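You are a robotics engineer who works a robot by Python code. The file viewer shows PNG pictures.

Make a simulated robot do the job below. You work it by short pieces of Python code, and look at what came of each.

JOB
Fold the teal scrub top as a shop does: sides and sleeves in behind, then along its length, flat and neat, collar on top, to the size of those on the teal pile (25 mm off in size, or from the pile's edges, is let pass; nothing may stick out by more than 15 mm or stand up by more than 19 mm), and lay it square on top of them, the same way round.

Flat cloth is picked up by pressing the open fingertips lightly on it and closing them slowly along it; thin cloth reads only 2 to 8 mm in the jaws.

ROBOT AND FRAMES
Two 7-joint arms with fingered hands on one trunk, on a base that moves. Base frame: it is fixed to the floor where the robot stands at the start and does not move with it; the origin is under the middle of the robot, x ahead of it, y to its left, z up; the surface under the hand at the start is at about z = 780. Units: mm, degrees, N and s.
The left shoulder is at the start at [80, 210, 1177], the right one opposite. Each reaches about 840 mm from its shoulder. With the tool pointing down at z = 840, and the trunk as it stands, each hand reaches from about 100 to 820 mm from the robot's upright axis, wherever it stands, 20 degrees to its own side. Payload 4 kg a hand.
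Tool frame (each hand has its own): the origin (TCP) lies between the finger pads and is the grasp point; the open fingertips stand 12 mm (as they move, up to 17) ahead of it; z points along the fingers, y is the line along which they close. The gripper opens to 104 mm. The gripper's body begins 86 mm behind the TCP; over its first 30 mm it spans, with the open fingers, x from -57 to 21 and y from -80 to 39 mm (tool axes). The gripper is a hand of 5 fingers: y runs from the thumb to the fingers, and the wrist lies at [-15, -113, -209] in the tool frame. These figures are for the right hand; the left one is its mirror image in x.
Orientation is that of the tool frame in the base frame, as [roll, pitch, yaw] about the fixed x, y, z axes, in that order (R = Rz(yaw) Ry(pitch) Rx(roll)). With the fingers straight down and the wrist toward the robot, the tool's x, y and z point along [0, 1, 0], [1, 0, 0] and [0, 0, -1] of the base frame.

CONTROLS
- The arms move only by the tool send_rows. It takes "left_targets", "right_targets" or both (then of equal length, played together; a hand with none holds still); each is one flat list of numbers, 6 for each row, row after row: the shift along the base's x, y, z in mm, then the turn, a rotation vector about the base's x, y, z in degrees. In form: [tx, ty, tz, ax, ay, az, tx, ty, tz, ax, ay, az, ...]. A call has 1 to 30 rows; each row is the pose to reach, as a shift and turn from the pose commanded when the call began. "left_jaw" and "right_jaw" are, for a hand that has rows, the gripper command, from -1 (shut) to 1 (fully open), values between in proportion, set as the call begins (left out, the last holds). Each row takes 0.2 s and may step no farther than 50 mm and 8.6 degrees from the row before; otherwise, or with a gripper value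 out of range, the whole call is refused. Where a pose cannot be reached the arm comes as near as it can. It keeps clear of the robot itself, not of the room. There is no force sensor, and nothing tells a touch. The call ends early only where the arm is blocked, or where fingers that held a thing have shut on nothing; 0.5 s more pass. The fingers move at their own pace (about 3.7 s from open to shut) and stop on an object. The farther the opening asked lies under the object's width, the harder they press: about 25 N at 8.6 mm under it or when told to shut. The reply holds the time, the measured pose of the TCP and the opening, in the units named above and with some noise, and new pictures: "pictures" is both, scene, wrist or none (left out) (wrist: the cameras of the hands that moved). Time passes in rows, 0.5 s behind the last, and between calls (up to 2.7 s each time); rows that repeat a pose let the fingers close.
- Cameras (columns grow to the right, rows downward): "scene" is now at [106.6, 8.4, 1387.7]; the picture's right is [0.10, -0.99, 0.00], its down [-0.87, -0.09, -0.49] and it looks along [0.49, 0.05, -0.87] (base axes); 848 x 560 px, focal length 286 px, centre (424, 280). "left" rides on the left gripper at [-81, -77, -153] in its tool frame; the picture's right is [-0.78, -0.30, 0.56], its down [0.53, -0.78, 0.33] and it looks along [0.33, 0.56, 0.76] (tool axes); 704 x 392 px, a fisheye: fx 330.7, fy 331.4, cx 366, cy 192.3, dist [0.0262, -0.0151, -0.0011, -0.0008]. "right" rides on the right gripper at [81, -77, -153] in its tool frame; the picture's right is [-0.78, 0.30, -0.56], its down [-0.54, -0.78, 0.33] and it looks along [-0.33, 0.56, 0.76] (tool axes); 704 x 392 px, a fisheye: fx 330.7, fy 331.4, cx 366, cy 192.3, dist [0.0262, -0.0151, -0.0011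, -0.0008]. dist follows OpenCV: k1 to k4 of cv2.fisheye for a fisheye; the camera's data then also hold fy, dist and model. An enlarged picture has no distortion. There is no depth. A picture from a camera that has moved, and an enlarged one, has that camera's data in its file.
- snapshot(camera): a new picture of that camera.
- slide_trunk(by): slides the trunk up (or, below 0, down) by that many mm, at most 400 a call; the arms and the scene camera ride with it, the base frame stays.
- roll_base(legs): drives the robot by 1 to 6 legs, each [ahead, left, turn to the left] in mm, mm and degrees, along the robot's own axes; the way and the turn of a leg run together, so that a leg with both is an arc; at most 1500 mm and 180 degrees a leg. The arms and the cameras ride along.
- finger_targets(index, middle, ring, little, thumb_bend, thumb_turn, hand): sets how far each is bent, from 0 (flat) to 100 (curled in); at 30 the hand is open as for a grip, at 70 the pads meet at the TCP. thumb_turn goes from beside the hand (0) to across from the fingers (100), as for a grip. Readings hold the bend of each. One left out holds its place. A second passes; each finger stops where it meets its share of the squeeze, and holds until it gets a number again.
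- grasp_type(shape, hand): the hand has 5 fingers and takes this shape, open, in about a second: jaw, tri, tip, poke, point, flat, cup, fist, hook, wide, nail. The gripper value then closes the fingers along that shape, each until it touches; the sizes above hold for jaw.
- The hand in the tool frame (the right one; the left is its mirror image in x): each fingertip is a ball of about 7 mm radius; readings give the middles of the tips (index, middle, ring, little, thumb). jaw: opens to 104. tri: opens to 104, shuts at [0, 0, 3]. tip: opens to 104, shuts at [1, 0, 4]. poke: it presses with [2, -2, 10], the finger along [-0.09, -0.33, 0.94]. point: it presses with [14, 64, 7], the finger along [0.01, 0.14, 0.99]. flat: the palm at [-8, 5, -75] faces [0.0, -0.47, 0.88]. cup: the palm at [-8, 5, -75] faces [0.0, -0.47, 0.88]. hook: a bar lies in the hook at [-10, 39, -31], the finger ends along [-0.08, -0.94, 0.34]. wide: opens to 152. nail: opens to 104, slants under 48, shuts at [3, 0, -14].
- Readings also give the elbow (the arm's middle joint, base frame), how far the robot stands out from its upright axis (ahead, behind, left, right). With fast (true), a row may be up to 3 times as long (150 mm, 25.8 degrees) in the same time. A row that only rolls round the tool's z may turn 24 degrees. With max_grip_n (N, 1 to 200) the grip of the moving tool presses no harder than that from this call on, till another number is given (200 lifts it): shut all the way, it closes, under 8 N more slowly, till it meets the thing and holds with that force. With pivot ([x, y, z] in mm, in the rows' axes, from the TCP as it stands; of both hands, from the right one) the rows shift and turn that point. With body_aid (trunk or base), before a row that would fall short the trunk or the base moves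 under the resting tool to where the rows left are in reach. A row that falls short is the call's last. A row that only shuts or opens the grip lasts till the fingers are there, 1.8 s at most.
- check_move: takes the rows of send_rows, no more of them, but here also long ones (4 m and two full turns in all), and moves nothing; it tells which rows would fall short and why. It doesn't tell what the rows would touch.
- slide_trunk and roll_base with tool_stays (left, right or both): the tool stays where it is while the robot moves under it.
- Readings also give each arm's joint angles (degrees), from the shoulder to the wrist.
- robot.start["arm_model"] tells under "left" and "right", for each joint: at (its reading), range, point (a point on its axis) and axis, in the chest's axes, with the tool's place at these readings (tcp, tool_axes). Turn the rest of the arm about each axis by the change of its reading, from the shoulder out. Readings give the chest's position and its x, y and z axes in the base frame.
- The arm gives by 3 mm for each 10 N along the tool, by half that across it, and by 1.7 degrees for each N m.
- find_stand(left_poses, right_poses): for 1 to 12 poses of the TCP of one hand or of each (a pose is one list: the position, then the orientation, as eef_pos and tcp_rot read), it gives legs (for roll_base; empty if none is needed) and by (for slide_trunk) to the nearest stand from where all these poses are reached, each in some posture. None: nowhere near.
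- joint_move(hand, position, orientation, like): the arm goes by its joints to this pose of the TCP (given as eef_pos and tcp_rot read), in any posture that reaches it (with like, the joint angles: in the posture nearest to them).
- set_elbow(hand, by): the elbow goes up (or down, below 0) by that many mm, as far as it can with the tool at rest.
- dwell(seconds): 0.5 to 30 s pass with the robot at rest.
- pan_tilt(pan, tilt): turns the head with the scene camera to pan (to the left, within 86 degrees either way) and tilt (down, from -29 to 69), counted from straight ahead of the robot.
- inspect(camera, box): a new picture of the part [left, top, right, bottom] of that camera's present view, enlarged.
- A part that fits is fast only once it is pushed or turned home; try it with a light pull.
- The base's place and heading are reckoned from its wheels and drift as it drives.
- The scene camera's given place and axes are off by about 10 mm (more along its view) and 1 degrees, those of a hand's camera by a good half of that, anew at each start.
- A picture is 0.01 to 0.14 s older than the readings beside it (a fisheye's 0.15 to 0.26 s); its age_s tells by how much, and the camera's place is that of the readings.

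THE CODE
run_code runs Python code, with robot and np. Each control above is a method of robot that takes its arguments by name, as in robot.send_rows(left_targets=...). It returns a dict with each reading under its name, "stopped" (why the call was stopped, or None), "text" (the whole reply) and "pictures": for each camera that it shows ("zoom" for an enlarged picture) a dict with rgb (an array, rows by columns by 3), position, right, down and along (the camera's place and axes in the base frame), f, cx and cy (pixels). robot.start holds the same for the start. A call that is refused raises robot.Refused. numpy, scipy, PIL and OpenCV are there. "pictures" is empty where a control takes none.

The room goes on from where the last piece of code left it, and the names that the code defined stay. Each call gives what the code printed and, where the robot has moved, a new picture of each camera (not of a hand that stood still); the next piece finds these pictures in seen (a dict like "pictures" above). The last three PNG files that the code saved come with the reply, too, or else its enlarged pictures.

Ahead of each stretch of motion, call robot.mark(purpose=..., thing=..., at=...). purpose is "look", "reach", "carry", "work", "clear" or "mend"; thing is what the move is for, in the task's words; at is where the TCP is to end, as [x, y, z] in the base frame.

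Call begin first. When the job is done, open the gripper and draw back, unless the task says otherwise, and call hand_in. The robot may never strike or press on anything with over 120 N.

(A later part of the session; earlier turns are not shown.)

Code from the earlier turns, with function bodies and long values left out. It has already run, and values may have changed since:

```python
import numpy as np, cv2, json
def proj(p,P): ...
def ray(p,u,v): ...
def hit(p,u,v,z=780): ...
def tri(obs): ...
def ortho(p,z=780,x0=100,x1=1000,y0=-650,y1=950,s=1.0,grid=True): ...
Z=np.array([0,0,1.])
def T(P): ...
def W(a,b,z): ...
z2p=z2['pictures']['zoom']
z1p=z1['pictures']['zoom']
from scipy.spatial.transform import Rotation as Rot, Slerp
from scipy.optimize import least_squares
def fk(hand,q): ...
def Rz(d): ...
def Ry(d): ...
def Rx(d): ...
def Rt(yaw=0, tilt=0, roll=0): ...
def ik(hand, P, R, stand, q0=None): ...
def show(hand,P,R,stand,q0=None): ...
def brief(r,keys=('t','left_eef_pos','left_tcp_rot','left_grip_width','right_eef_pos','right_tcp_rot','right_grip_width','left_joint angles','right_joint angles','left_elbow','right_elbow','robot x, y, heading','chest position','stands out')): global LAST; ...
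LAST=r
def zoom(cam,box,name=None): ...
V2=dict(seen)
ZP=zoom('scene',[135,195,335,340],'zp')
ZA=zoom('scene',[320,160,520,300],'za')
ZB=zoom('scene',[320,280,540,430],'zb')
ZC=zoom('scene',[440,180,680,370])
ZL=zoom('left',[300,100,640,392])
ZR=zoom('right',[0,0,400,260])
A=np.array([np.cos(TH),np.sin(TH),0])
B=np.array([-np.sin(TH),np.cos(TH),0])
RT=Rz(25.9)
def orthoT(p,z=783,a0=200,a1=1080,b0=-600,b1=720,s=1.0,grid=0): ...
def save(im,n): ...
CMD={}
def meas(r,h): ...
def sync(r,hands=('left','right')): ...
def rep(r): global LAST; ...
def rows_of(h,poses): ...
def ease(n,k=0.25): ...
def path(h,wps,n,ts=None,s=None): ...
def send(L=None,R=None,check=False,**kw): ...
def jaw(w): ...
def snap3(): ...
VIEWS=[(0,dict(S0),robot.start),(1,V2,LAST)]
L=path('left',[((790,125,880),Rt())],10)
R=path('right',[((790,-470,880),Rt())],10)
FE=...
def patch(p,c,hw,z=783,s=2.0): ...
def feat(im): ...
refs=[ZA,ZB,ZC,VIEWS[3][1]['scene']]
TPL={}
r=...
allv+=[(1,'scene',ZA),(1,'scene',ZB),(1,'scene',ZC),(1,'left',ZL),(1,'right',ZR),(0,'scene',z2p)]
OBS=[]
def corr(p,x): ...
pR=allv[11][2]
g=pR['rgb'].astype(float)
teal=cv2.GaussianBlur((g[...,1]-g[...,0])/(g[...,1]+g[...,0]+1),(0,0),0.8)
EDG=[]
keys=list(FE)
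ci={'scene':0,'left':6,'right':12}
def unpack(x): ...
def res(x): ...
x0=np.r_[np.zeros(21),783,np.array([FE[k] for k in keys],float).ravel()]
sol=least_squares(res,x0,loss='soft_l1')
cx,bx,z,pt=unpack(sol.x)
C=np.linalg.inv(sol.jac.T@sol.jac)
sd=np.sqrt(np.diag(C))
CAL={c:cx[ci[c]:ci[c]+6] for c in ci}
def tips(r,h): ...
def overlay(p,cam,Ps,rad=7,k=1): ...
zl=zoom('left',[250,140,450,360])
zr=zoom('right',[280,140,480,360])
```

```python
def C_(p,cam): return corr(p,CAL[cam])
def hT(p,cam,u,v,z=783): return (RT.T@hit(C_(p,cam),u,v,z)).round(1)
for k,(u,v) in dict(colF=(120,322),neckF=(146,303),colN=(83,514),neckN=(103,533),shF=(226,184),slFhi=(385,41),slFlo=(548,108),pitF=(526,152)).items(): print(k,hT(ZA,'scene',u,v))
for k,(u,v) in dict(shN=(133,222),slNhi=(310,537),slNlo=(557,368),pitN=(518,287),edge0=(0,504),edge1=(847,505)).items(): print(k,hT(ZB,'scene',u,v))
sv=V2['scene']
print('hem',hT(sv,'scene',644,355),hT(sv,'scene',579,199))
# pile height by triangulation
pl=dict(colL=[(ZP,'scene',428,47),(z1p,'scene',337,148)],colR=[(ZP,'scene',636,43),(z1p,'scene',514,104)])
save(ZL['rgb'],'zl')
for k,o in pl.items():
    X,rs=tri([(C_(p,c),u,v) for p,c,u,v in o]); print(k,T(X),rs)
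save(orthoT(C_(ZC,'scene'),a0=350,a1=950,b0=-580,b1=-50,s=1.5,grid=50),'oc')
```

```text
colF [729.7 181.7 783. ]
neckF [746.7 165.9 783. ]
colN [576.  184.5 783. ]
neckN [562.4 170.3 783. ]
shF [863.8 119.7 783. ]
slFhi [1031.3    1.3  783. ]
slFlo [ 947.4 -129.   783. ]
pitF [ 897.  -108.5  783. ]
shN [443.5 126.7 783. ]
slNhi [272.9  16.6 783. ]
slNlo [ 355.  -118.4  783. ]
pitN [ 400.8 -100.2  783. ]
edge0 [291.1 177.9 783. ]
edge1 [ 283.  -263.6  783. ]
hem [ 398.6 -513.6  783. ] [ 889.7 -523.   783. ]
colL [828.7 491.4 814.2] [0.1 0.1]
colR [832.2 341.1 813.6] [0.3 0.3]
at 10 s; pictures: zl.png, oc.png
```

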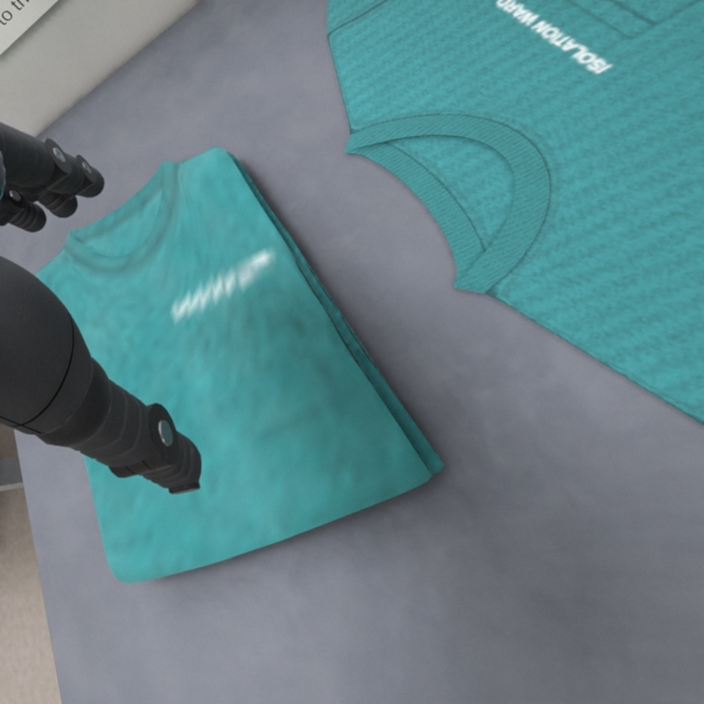

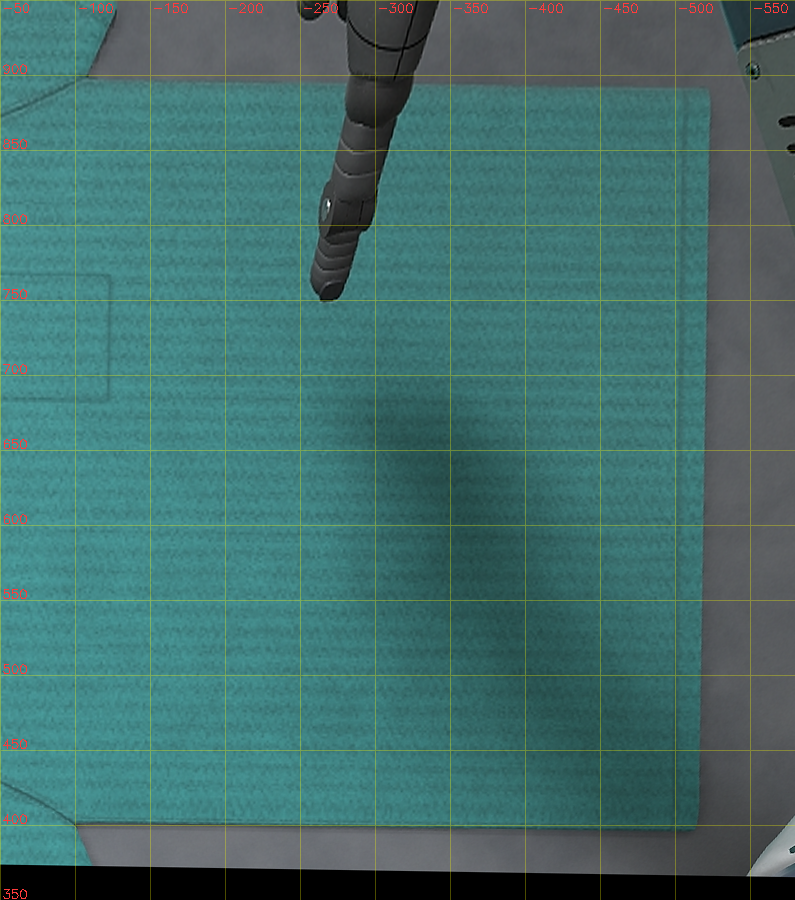

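```python
RTold=RT.copy(); THD=24.9; TH=np.radians(THD)
A=np.array([np.cos(TH),np.sin(TH),0]); B=np.array([-np.sin(TH),np.cos(TH),0]); RT=Rz(THD)
for h in CMD: CMD[h]=(RT.T@RTold@CMD[h][0],RT.T@RTold@CMD[h][1])
print(CMD)
for k,(u,v) in dict(colF=(120,322),neckF=(146,303),colN=(83,514),neckN=(103,533),shF=(226,184),slFhi=(385,41),slFlo=(548,108),pitF=(526,152),wall0=(0,33),wall1=(600,37)).items(): print(k,hT(ZA,'scene',u,v))
for k,(u,v) in dict(shN=(133,222),slNhi=(310,537),slNlo=(557,368),pitN=(518,287),edge0=(0,504),edge1=(847,505)).items(): print(k,hT(ZB,'scene',u,v))
print('hem',hT(sv,'scene',644,355),hT(sv,'scene',579,199))
X,rs=tri([(C_(ZP,'scene'),636,43),(C_(ZL,'left'),166,161),(C_(z1p,'scene'),514,104)]); print(T(X),rs)
X,rs=tri([(C_(ZP,'scene'),428,47),(C_(ZL,'left'),70,232),(C_(z1p,'scene'),337,148)]); print(T(X),rs)
X,rs=tri([(C_(ZP,'scene'),643,207),(C_(ZL,'left'),272,256),(C_(z1p,'scene'),560,211)]); print(T(X),rs)
X,rs=tri([(C_(ZP,'scene'),468,222),(C_(ZL,'left'),174,316),(C_(z1p,'scene'),419,256)]); print(T(X),rs)
save(np.hstack([orthoT(C_(ZP,'scene'),z=815,a0=420,a1=880,b0=230,b1=630,s=1.7,grid=50),orthoT(C_(ZL,'left'),z=815,a0=420,a1=880,b0=230,b1=630,s=1.7,grid=50)]),'op')
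```

```text
{'left': (array([787.69812837, 138.76836298, 880.        ]), array([[-1.74524064e-02,  9.99847695e-01,  1.72333699e-20],
       [ 9.99847695e-01,  1.74524064e-02, -3.18085749e-19],
       [-3.18338067e-19,  1.16793834e-20, -1.00000000e+00]])), 'right': (array([ 798.0823102 , -456.14101564,  880.        ]), array([[-1.74524064e-02,  9.99847695e-01,  3.19712025e-19],
       [ 9.99847695e-01,  1.74524064e-02, -7.29863635e-21],
       [-1.28772689e-20,  3.19535952e-19, -1.00000000e+00]]))}
colF [726.4 194.4 783. ]
neckF [743.7 178.9 783. ]
colN [572.7 194.5 783. ]
neckN [559.3 180.1 783. ]
shF [861.5 134.8 783. ]
slFhi [1031.1   19.3  783. ]
slFlo [ 949.5 -112.4  783. ]
pitF [898.7 -92.8 783. ]
wall0 [1037.4  340.2  783. ]
wall1 [1038.7 -160.7  783. ]
shN [441.3 134.4 783. ]
slNhi [272.6  21.4 783. ]
slNlo [ 357.  -112.2  783. ]
pitN [402.5 -93.2 783. ]
edge0 [288.  182.9 783. ]
edge1 [ 287.6 -258.7  783. ]
hem [ 407.5 -506.6  783. ] [ 898.7 -507.4  783. ]
[814.9 349.3 823.1] [0.9 0.4 0.6]
[807.9 495.9 824.6] [0.8 0.4 0.8]
[651.8 299.2 837.6] [1.6 1.7 1. ]
[646.5 409.8 831.7] [1.2 1.4 0.2]
at 10 s; pictures: op.png
```

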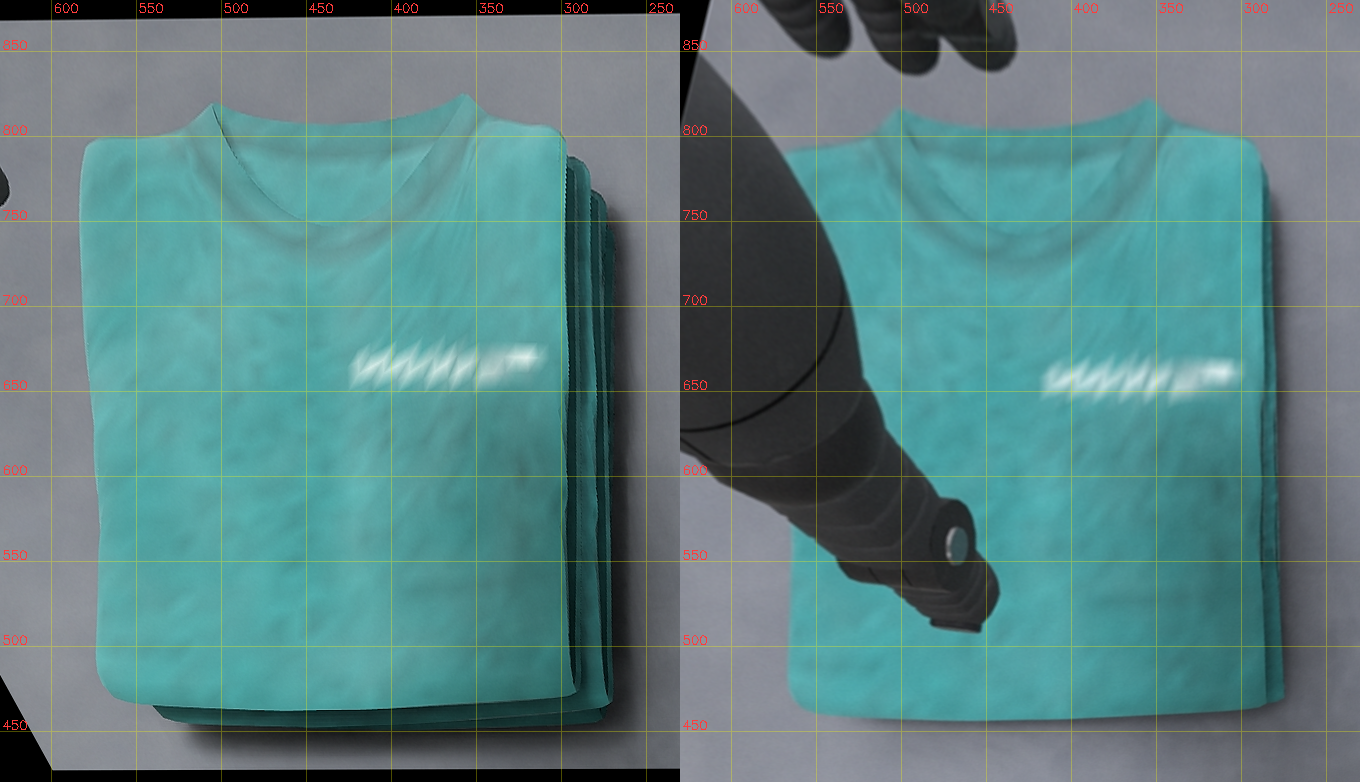

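```python
def rep(r):
    global LAST
    LAST=r
    print('t',r['t'],'stopped:',r.get('stopped'),'chest z',r['chest position'][2],'base',T(np.r_[r['robot x, y, heading'][:2],0])[:2],round(r['robot x, y, heading'][2]-THD,1))
    for h in ('left','right'):
        P,R=meas(r,h); e=P-CMD[h][0]; er=np.degrees(Rot.from_matrix(R@CMD[h][1].T).as_rotvec())
        print(' ',h,P.round(1),'dev',e.round(1),er.round(1),'w',r[h+'_grip_width'],'q',np.round(r[h+'_joint angles']).astype(int).tolist(),'el',T(r[h+'_elbow']).round(0),'bend',r[h+'_bend'])
robot.mark(purpose='reach',thing='teal scrub top, far fold line',at=W(791,-484,797).round(0).tolist())
L=path('left',[((791,133,802),Rt())],6); R=path('right',[((791,-484,802),Rt())],6)
r=send(L,R)
```

```text
t 11.8 stopped: None chest z 1100.2 base [106.7 -20.9] 1.0
  left [790.2 132.4 802.4] dev [-0.8 -0.6  0.4] [0.3 0.2 0. ] w 56.6 q [23, 69, -72, 60, 41, -63, 37] el [430. 322. 985.] bend [49.0, 48.0, 48.0, 48.0, 48.0, 100.0]
  right [ 790.8 -484.6  801.9] dev [-0.2 -0.6 -0.1] [ 0.2 -0.1 -0.1] w 55.4 q [45, 70, -54, 35, 62, -57, -19] el [ 381. -433.  988.] bend [49.0, 49.0, 48.0, 48.0, 49.0, 100.0]
at 12 s; pictures: scene, right, left
```

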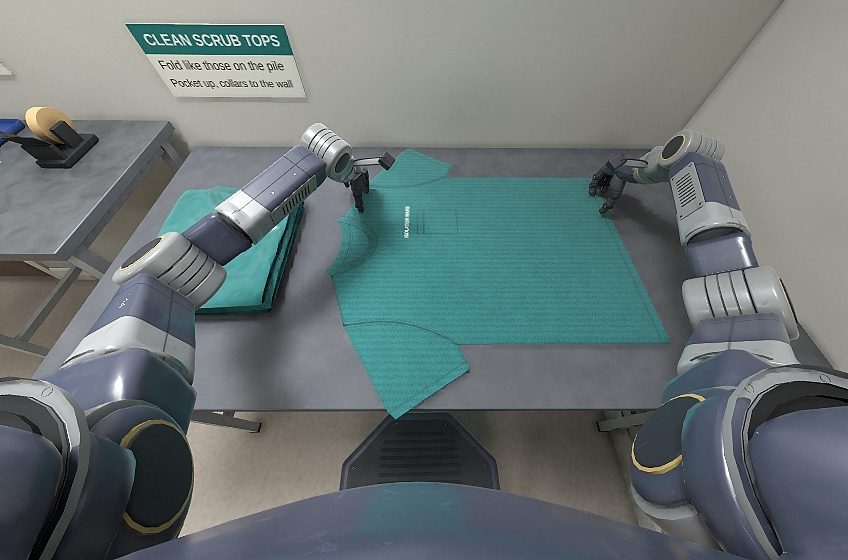

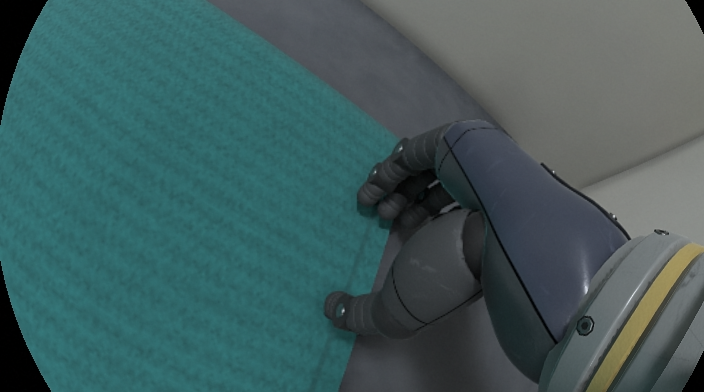

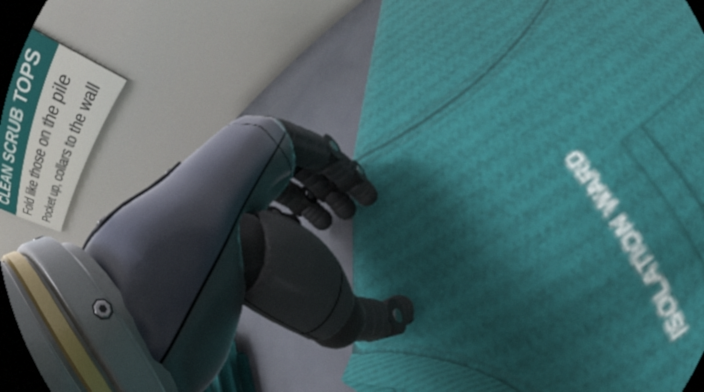

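```python
r=send(path('left',[((791,124,797),Rt())],2),path('right',[((791,-483,797),Rt())],2))
def touched(r,h): return meas(r,h)[0][2]-CMD[h][0][2]
if touched(r,'left')<0.9 and touched(r,'right')<0.5:
    r=send(path('left',[((791,124,793.5),Rt())],1),path('right',[((791,-483,793.5),Rt())],1))
print(r['left_fingertips'],r['right_fingertips'])
```

```text
t 12.7 stopped: None chest z 1100.2 base [106.6 -20.8] 1.0
  left [789.4 123.5 797.3] dev [-1.6 -0.5  0.3] [0.3 0.2 0. ] w 56.6 q [22, 68, -72, 60, 40, -63, 38] el [432. 315. 983.] bend [49.0, 48.0, 48.0, 48.0, 48.0, 100.0]
  right [ 790.2 -483.1  795.8] dev [-0.8 -0.1 -1.2] [ 0.2 -0.1 -0. ] w 55.4 q [45, 70, -54, 35, 61, -56, -19] el [ 381. -431.  985.] bend [49.0, 49.0, 48.0, 48.0, 49.0, 100.0]
t 13.3 stopped: None chest z 1100.3 base [106.6 -20.8] 1.0
  left [789.4 123.6 794.3] dev [-1.6 -0.4  0.8] [ 0.3 -0.  -0. ] w 56.6 q [22, 68, -72, 60, 40, -62, 38] el [431. 316. 981.] bend [49.0, 48.0, 48.0, 48.0, 48.0, 100.0]
  right [ 790.5 -483.3  793.7] dev [-0.5 -0.3  0.2] [ 0.2 -0.2 -0. ] w 55.4 q [45, 70, -54, 35, 61, -56, -19] el [ 381. -430.  984.] bend [49.0, 49.0, 48.0, 48.0, 49.0, 100.0]
[[-6.2, 35.5, 3.3], [10.2, 35.2, 3.8], [27.1, 35.8, 0.6], [41.6, 38.8, -11.8], [0.1, -36.2, 2.7]] [[5.6, 35.4, 3.8], [-11.0, 34.8, 3.7], [-27.7, 36.2, 0.2], [-41.8, 37.3, -11.8], [0.5, -35.8, 3.3]]
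at 13 s; pictures: scene, right, left
```

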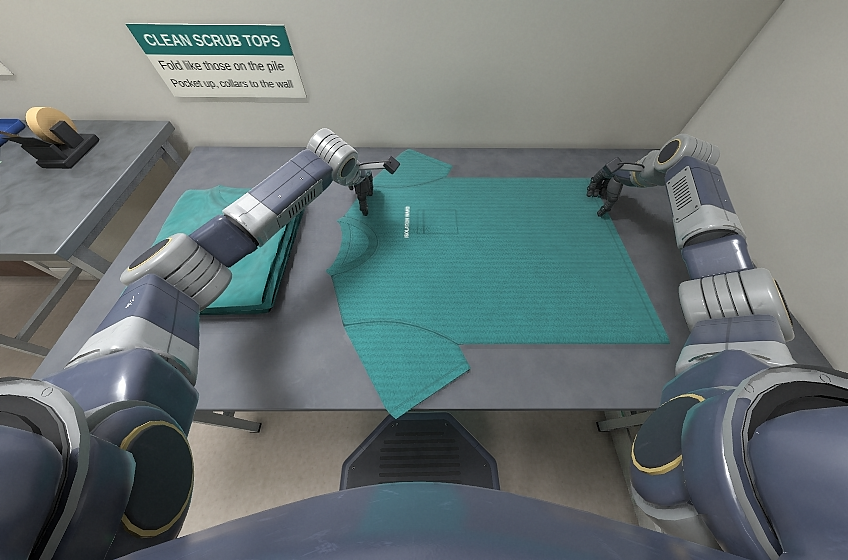

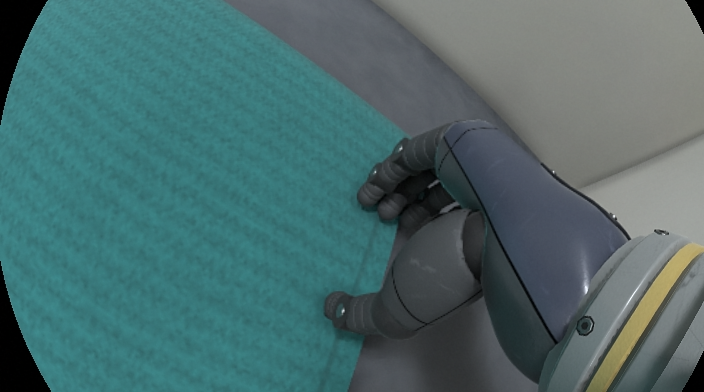

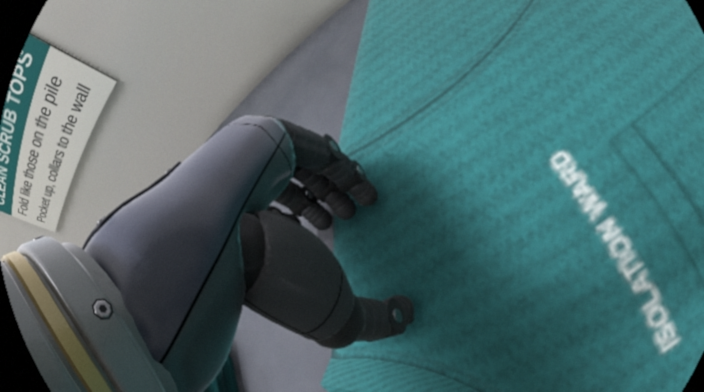

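```python
r=send(path('left',[((791,124,790.5),Rt())],1),path('right',[((791,-483,790.5),Rt())],1))
print(r['left_fingertips'],r['right_fingertips'])
zl=zoom('left',[270,150,470,350]); zr=zoom('right',[280,150,480,350])
save(np.hstack([zl['rgb'],zr['rgb']]),'c2')
zl=zoom('scene',[330,170,405,230]); zr=zoom('scene',[570,170,645,230])
save(np.hstack([zl['rgb'],zr['rgb']]),'c1')
```

```text
t 13.7 stopped: None chest z 1100.4 base [106.7 -20.9] 1.0
  left [789.7 123.4 793.6] dev [-1.3 -0.6  3.1] [ 0.3 -0.2 -0. ] w 56.6 q [22, 68, -72, 60, 40, -62, 38] el [432. 314. 981.] bend [49.0, 48.0, 48.0, 48.0, 48.0, 100.0]
  right [ 790.5 -483.3  793.2] dev [-0.5 -0.3  2.7] [ 0.2 -0.3 -0.1] w 55.8 q [44, 69, -54, 35, 61, -56, -20] el [ 381. -430.  984.] bend [49.0, 49.0, 48.0, 48.0, 49.0, 100.0]
[[-6.2, 35.5, 3.3], [10.2, 35.2, 3.8], [27.1, 35.8, 0.6], [41.6, 38.8, -11.8], [0.1, -36.2, 2.7]] [[5.6, 35.4, 3.8], [-11.0, 34.8, 3.7], [-27.7, 36.2, 0.2], [-41.8, 37.3, -11.8], [0.5, -35.8, 3.3]]
at 14 s; pictures: scene, c2.png, c1.png
```

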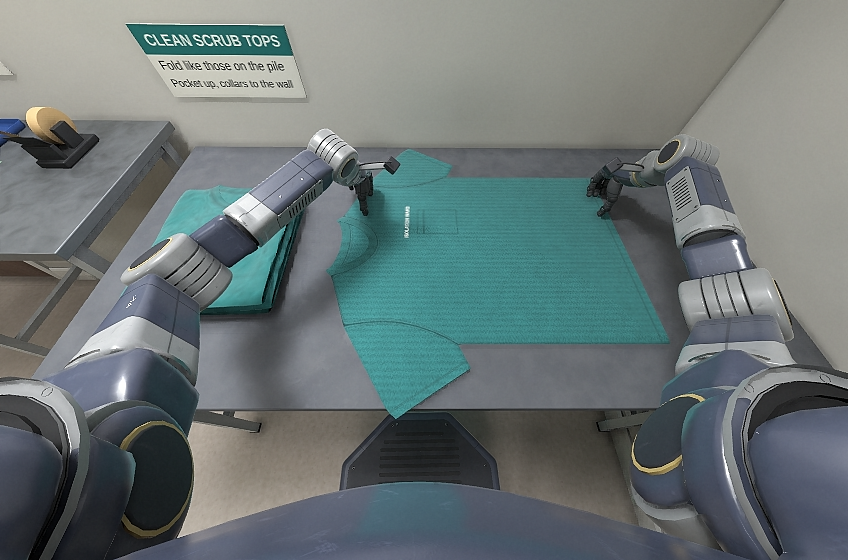

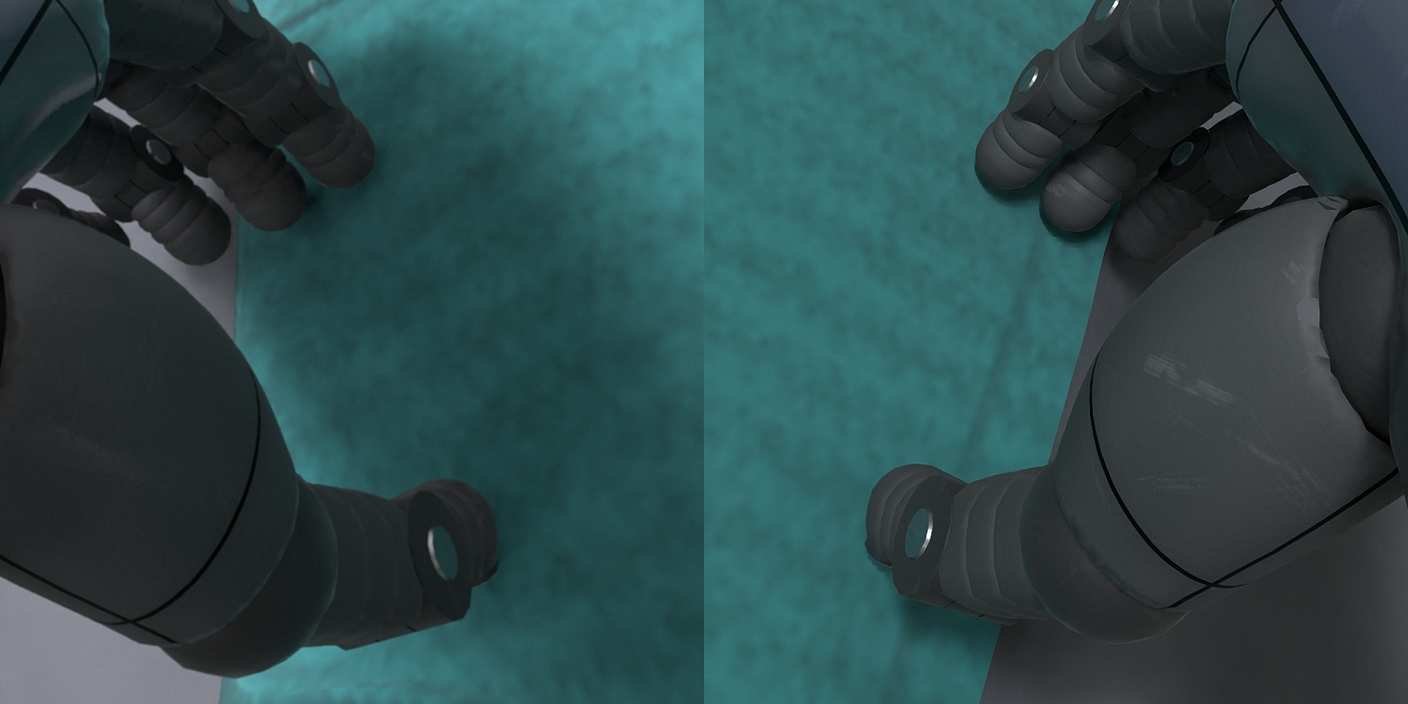

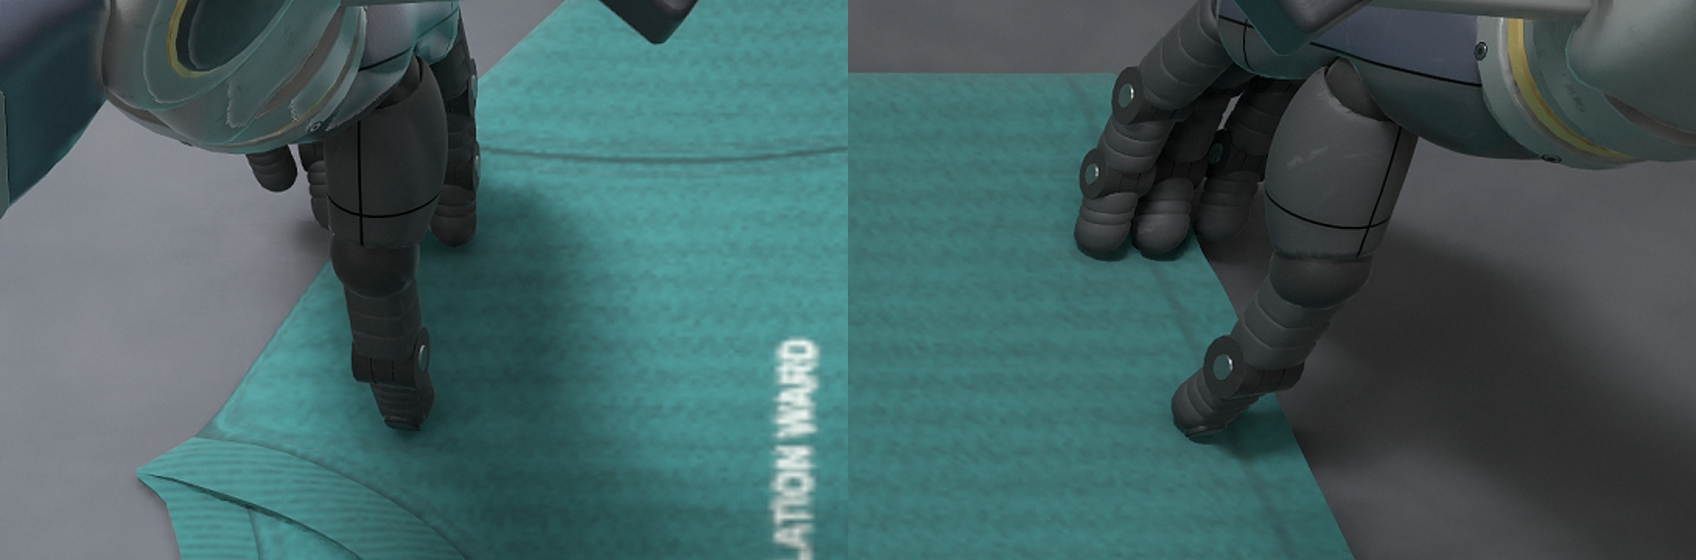

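```python
robot.mark(purpose='reach',thing='teal scrub top, pinch on the far fold line',at=W(791,-483,791).round(0).tolist())
def hold(h,n): return [CMD[h]]*n
r=send(hold('left',5),hold('right',5),left_jaw=jaw(28),right_jaw=jaw(28))
print(r['left_fingertips'],r['right_fingertips'])
def closeups(bl=[330,170,405,230],br=[570,170,645,230]):
    zl=zoom('left',[270,150,470,350]); zr=zoom('right',[280,150,480,350])
    save(np.hstack([zl['rgb'],zr['rgb']]),'c2')
    zl=zoom('scene',bl); zr=zoom('scene',br)
    save(np.hstack([zl['rgb'],zr['rgb']]),'c1')
closeups()
```

```text
t 15.8 stopped: None chest z 1100.3 base [106.7 -20.9] 1.0
  left [789.5 122.7 793.2] dev [-1.5 -1.3  2.7] [ 0.2 -0.1 -0. ] w 16.4 q [22, 68, -72, 59, 40, -62, 38] el [432. 314. 980.] bend [67.0, 65.0, 69.0, 68.0, 63.0, 100.0]
  right [ 791.1 -483.3  793.3] dev [ 0.1 -0.3  2.8] [ 0.2 -0.3 -0.1] w 12.9 q [44, 70, -54, 34, 61, -55, -20] el [ 382. -430.  985.] bend [67.0, 66.0, 69.0, 69.0, 65.0, 100.0]
[[-5.9, 12.2, 3.6], [10.7, 13.9, 3.6], [27.1, 9.8, 0.8], [42.5, 11.0, -12.0], [-1.6, -14.7, 2.0]] [[5.9, 12.7, 3.8], [-11.1, 12.6, 4.4], [-26.8, 8.9, 0.8], [-43.2, 9.3, -12.2], [-0.6, -12.0, 2.6]]
at 16 s; pictures: scene, right, left, c2.png, c1.png
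```

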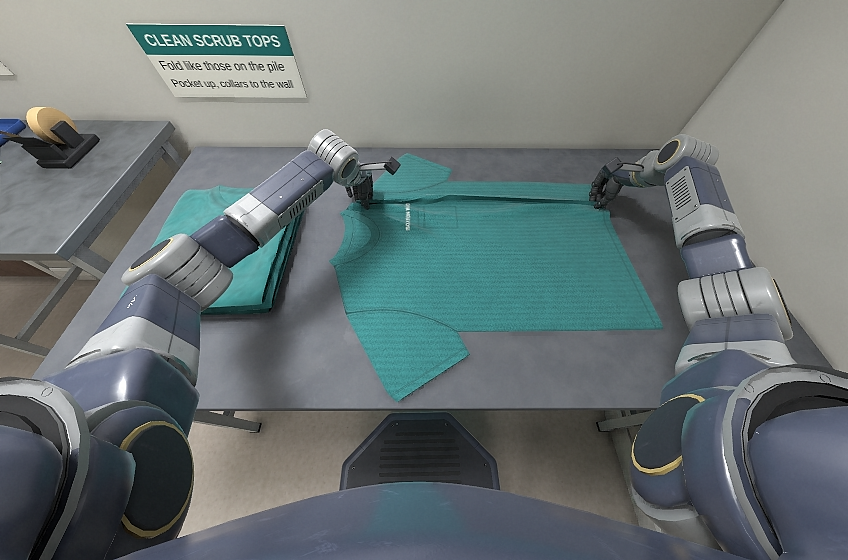

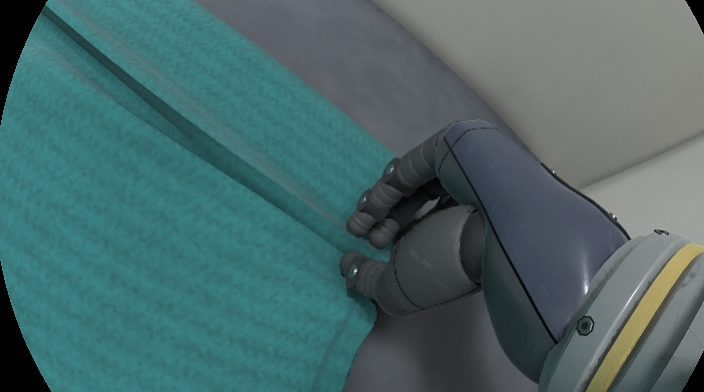

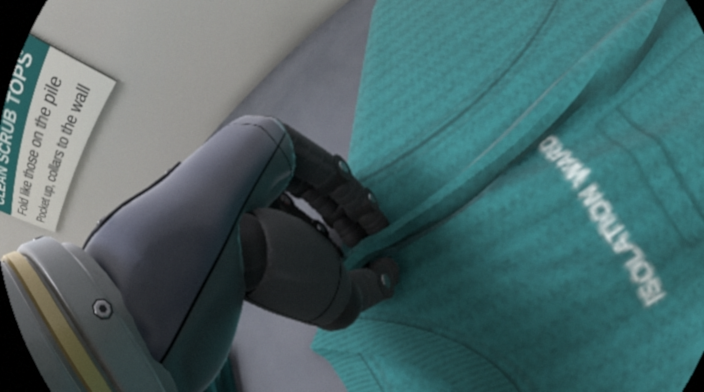

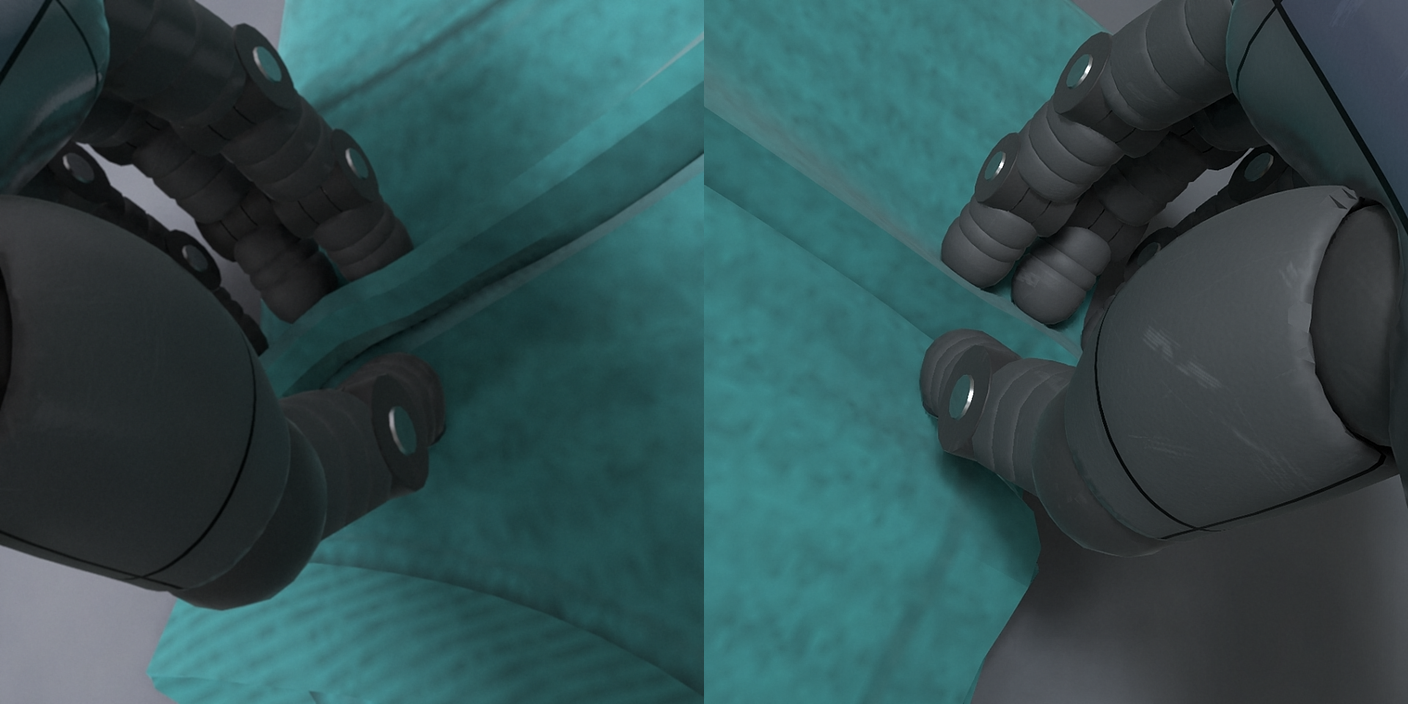

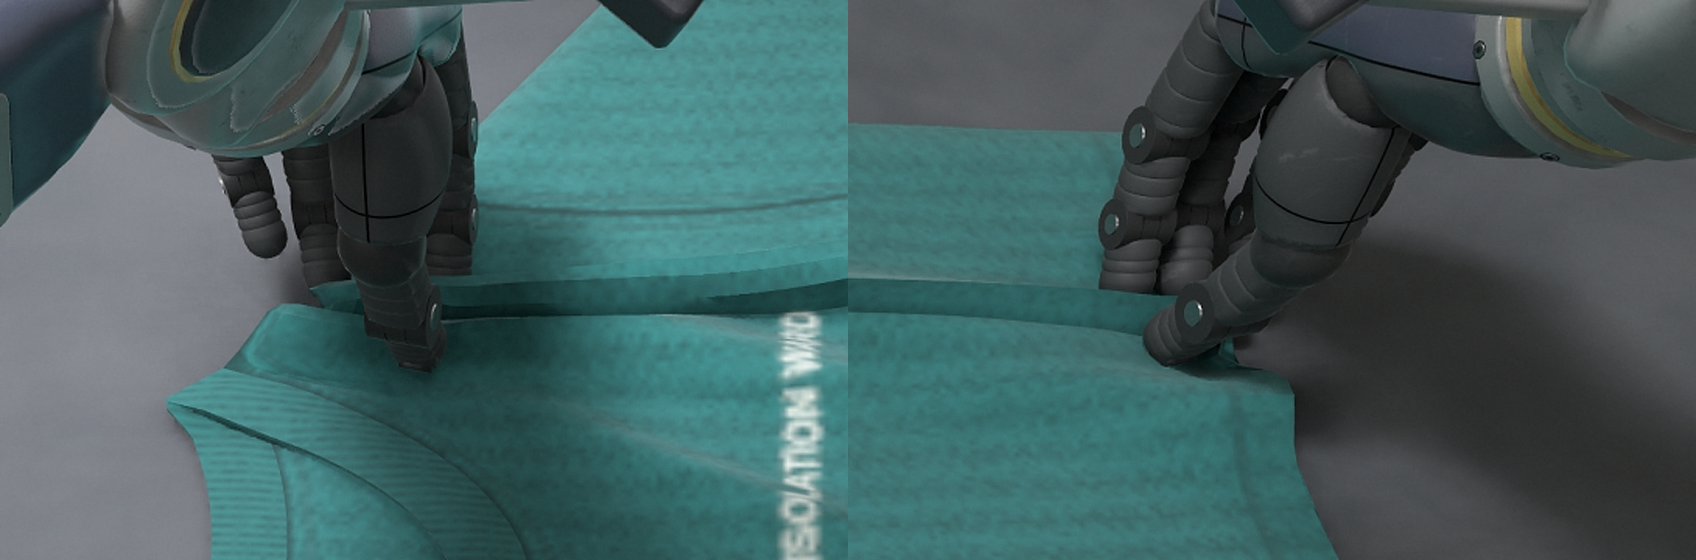

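```python
r=send(hold('left',4),hold('right',4),left_jaw=-1,right_jaw=-1)
print(r['left_fingertips'],r['right_fingertips'])
robot.mark(purpose='work',thing='teal scrub top: lift by the fold line to turn it over with one side folded in',at=W(890,-440,1320).round(0).tolist())
L=path('left',[((785,126,900),Rt(0,5))],6); R=path('right',[((785,-485,900),Rt(0,5))],6)
r=send(L,R)
```

```text
t 17.3 stopped: None chest z 1100.3 base [106.7 -20.9] 1.0
  left [789.6 121.6 793.5] dev [-1.4 -2.4  3. ] [ 0.1 -0.1 -0.1] w 4.3 q [21, 68, -72, 59, 40, -62, 38] el [432. 314. 980.] bend [69.0, 70.0, 71.0, 71.0, 67.0, 100.0]
  right [ 791.  -483.8  792.6] dev [ 0.  -0.8  2.1] [ 0.2 -0.3 -0.1] w 4.7 q [44, 70, -54, 34, 61, -55, -20] el [ 382. -430.  984.] bend [70.0, 70.0, 71.0, 71.0, 69.0, 100.0]
[[-2.2, 8.4, 2.8], [12.0, 7.9, 3.1], [28.6, 3.3, -0.9], [43.0, 4.8, -12.6], [0.3, -6.9, 1.0]] [[8.7, 7.8, 2.8], [-11.4, 8.6, 3.4], [-27.2, 3.9, 1.3], [-42.1, 4.9, -12.4], [0.8, -4.2, 0.1]]
t 19.1 stopped: None chest z 1100.3 base [106.6 -20.8] 1.0
  left [783.9 125.2 900.3] dev [-1.1 -0.8  0.3] [ 0.1 -0.  -0. ] w 0.0 q [25, 75, -68, 70, 42, -71, 40] el [ 435.  335. 1017.] bend [67.0, 70.0, 72.0, 72.0, 70.0, 100.0]
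  right [ 784.9 -485.2  900.2] dev [-0.1 -0.2  0.2] [-0.1 -0.1 -0.2] w 4.3 q [50, 75, -53, 48, 61, -64, -12] el [ 366. -456. 1011.] bend [70.0, 70.0, 71.0, 71.0, 69.0, 100.0]
at 19 s; pictures: scene, right, left
```

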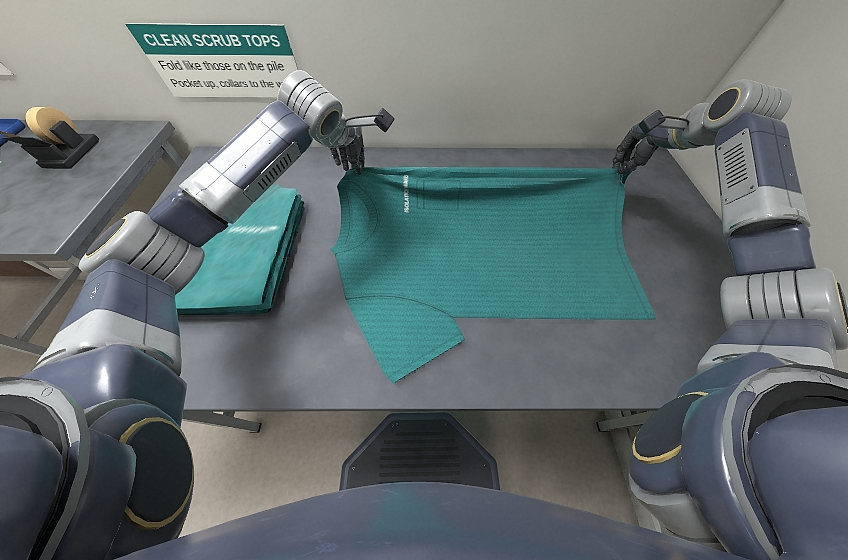

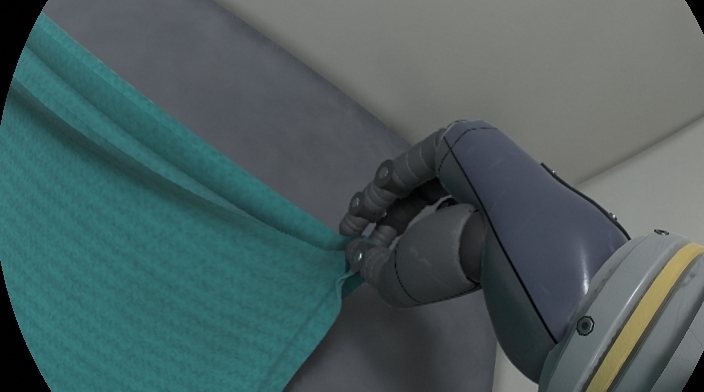

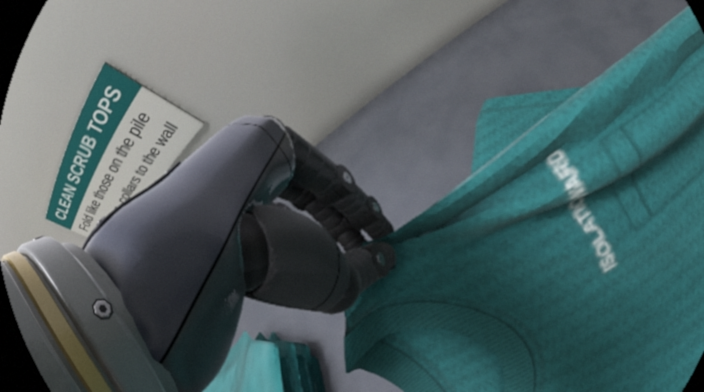

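```python
print(r['left_fingertips'],r['right_fingertips'])
zl=zoom('left',[300,180,460,340]); zr=zoom('right',[270,180,430,340])
save(np.hstack([zl['rgb'],zr['rgb']]),'c2')
zl=zoom('scene',[320,135,410,205]); zr=zoom('scene',[570,135,660,205])
save(np.hstack([zl['rgb'],zr['rgb']]),'c1')
zz=zoom('scene',[320,130,670,390],'c3')
```

```text
[[-6.4, 9.3, 5.8], [9.8, 5.7, 4.2], [28.7, 0.1, -0.2], [43.2, 2.4, -12.0], [-2.7, -6.2, 2.2]] [[10.1, 7.6, 4.2], [-9.9, 8.3, 2.7], [-27.2, 3.9, 1.3], [-43.0, 5.1, -12.9], [0.8, -4.2, 0.1]]
at 20 s; pictures: c2.png, c1.png, c3.png
```

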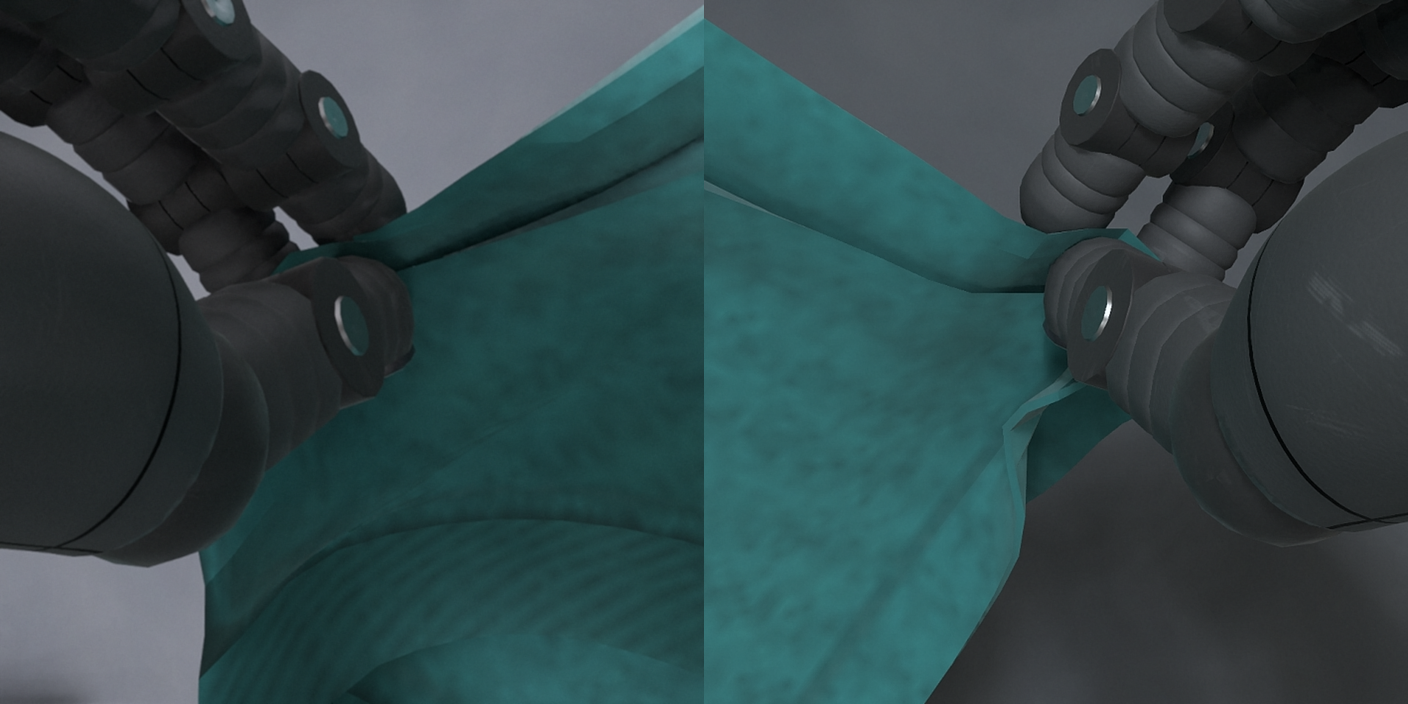

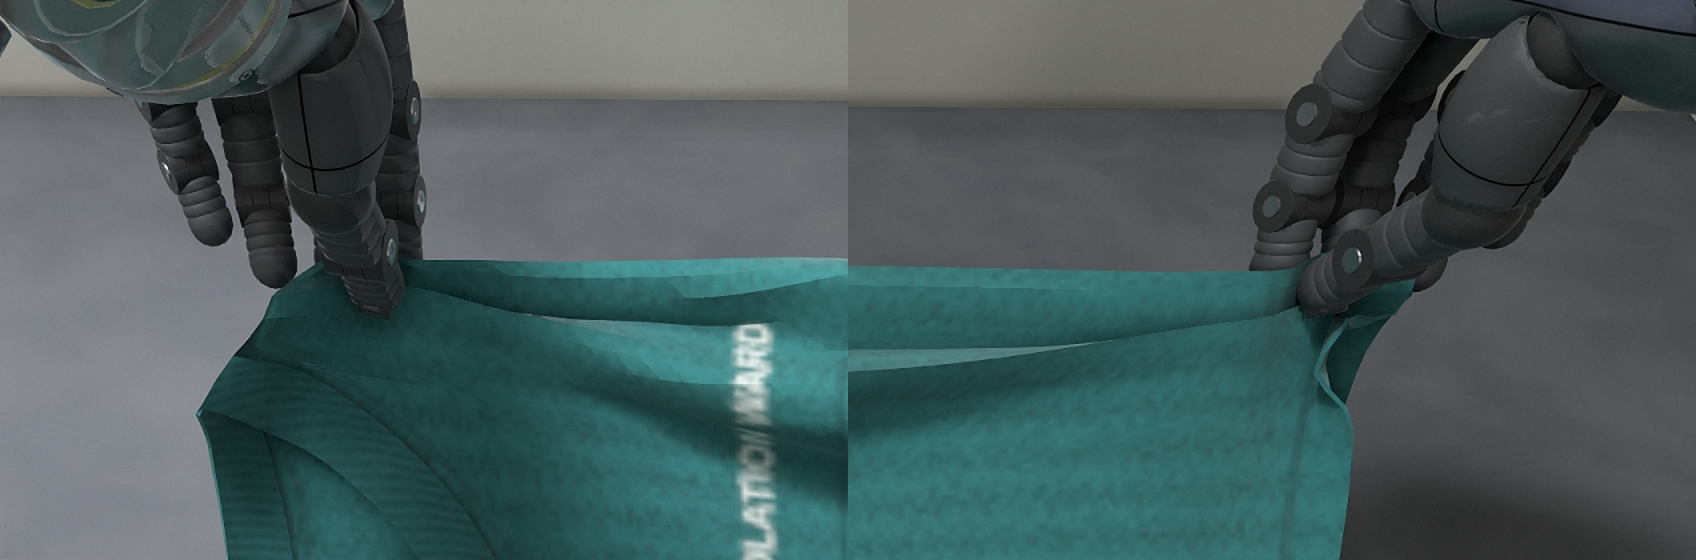

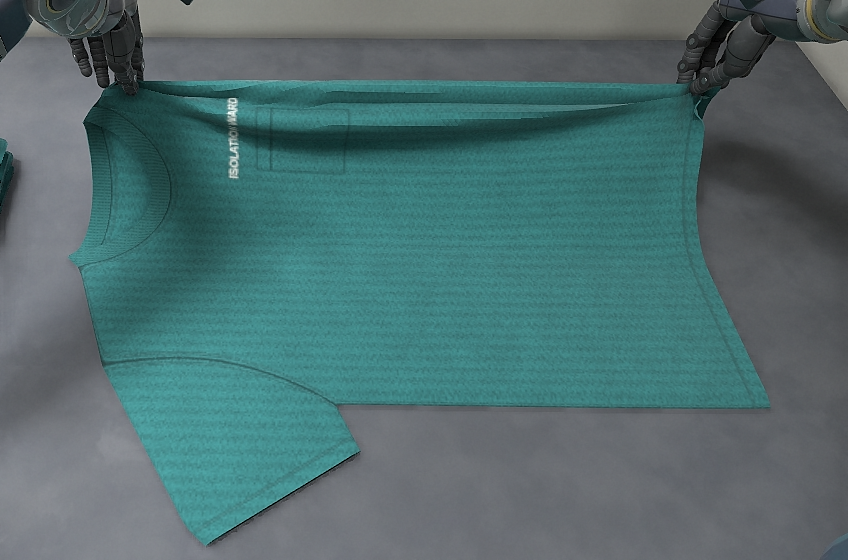

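```python
def trunk(by,**kw):
    z0=LAST['chest position'][2]
    r=robot.slide_trunk(by=by,**kw)
    if 'tool_stays' not in kw:
        dz=r['chest position'][2]-z0
        for h in CMD: CMD[h]=(CMD[h][0]+np.array([0,0,dz]),CMD[h][1])
    rep(r); return r
r=trunk(160)
L=path('left',[((830,146,1190),Rt(0,28)),((885,166,1330),Rt(0,52))],14); R=path('right',[((830,-465,1190),Rt(0,28)),((885,-445,1330),Rt(0,52))],14)
c=send(L,R,check=True)
if 'every row is in reach' in c['text']:
    r=send(L,R)
```

```text
t 22.7 stopped: None chest z 1259.2 base [106.6 -20.8] 1.0
  left [ 784.7  124.5 1059.2] dev [-0.3 -1.5  0.3] [ 0.1 -0.  -0. ] w 0.0 q [25, 76, -69, 70, 42, -71, 40] el [ 436.  337. 1179.] bend [67.0, 70.0, 72.0, 72.0, 70.0, 100.0]
  right [ 784.6 -485.7 1058.2] dev [-0.4 -0.7 -0.7] [-0.1  0.  -0.1] w 4.3 q [51, 75, -54, 48, 62, -64, -12] el [ 364. -458. 1171.] bend [70.0, 70.0, 71.0, 71.0, 69.0, 100.0]
every row is in reach
left fingertips at the last pose, as now bent (base frame): [[743.0, 519.0, 1335.0], [733.0, 534.0, 1333.0], [720.0, 548.0, 1331.0], [706.0, 558.0, 1340.0], [731.0, 519.0, 1325.0]]
right fingertips at the last pose, as now bent (base frame): [[993.0, -20.0, 1335.0], [1000.0, -38.0, 1335.0], [1004.0, -55.0, 1333.0], [1001.0, -74.0, 1343.0], [987.0, -32.0, 1328.0]]
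t 26.6 stopped: None chest z 1259.2 base [106.7 -20.9] 1.0
  left [ 884.6  164.7 1331.1] dev [-0.4 -1.3  1.1] [ 0.2 -0.  -0.2] w 0.0 q [28, 87, -60, 68, 18, -44, 48] el [ 439.  350. 1233.] bend [66.0, 70.0, 72.0, 72.0, 70.0, 100.0]
  right [ 884.9 -445.6 1330.8] dev [-0.1 -0.6  0.8] [0.1 0.  0.1] w 4.3 q [45, 82, -40, 52, 62, -33, -12] el [ 396. -441. 1204.] bend [69.0, 70.0, 71.0, 71.0, 69.0, 100.0]
at 27 s; pictures: scene, right, left
```

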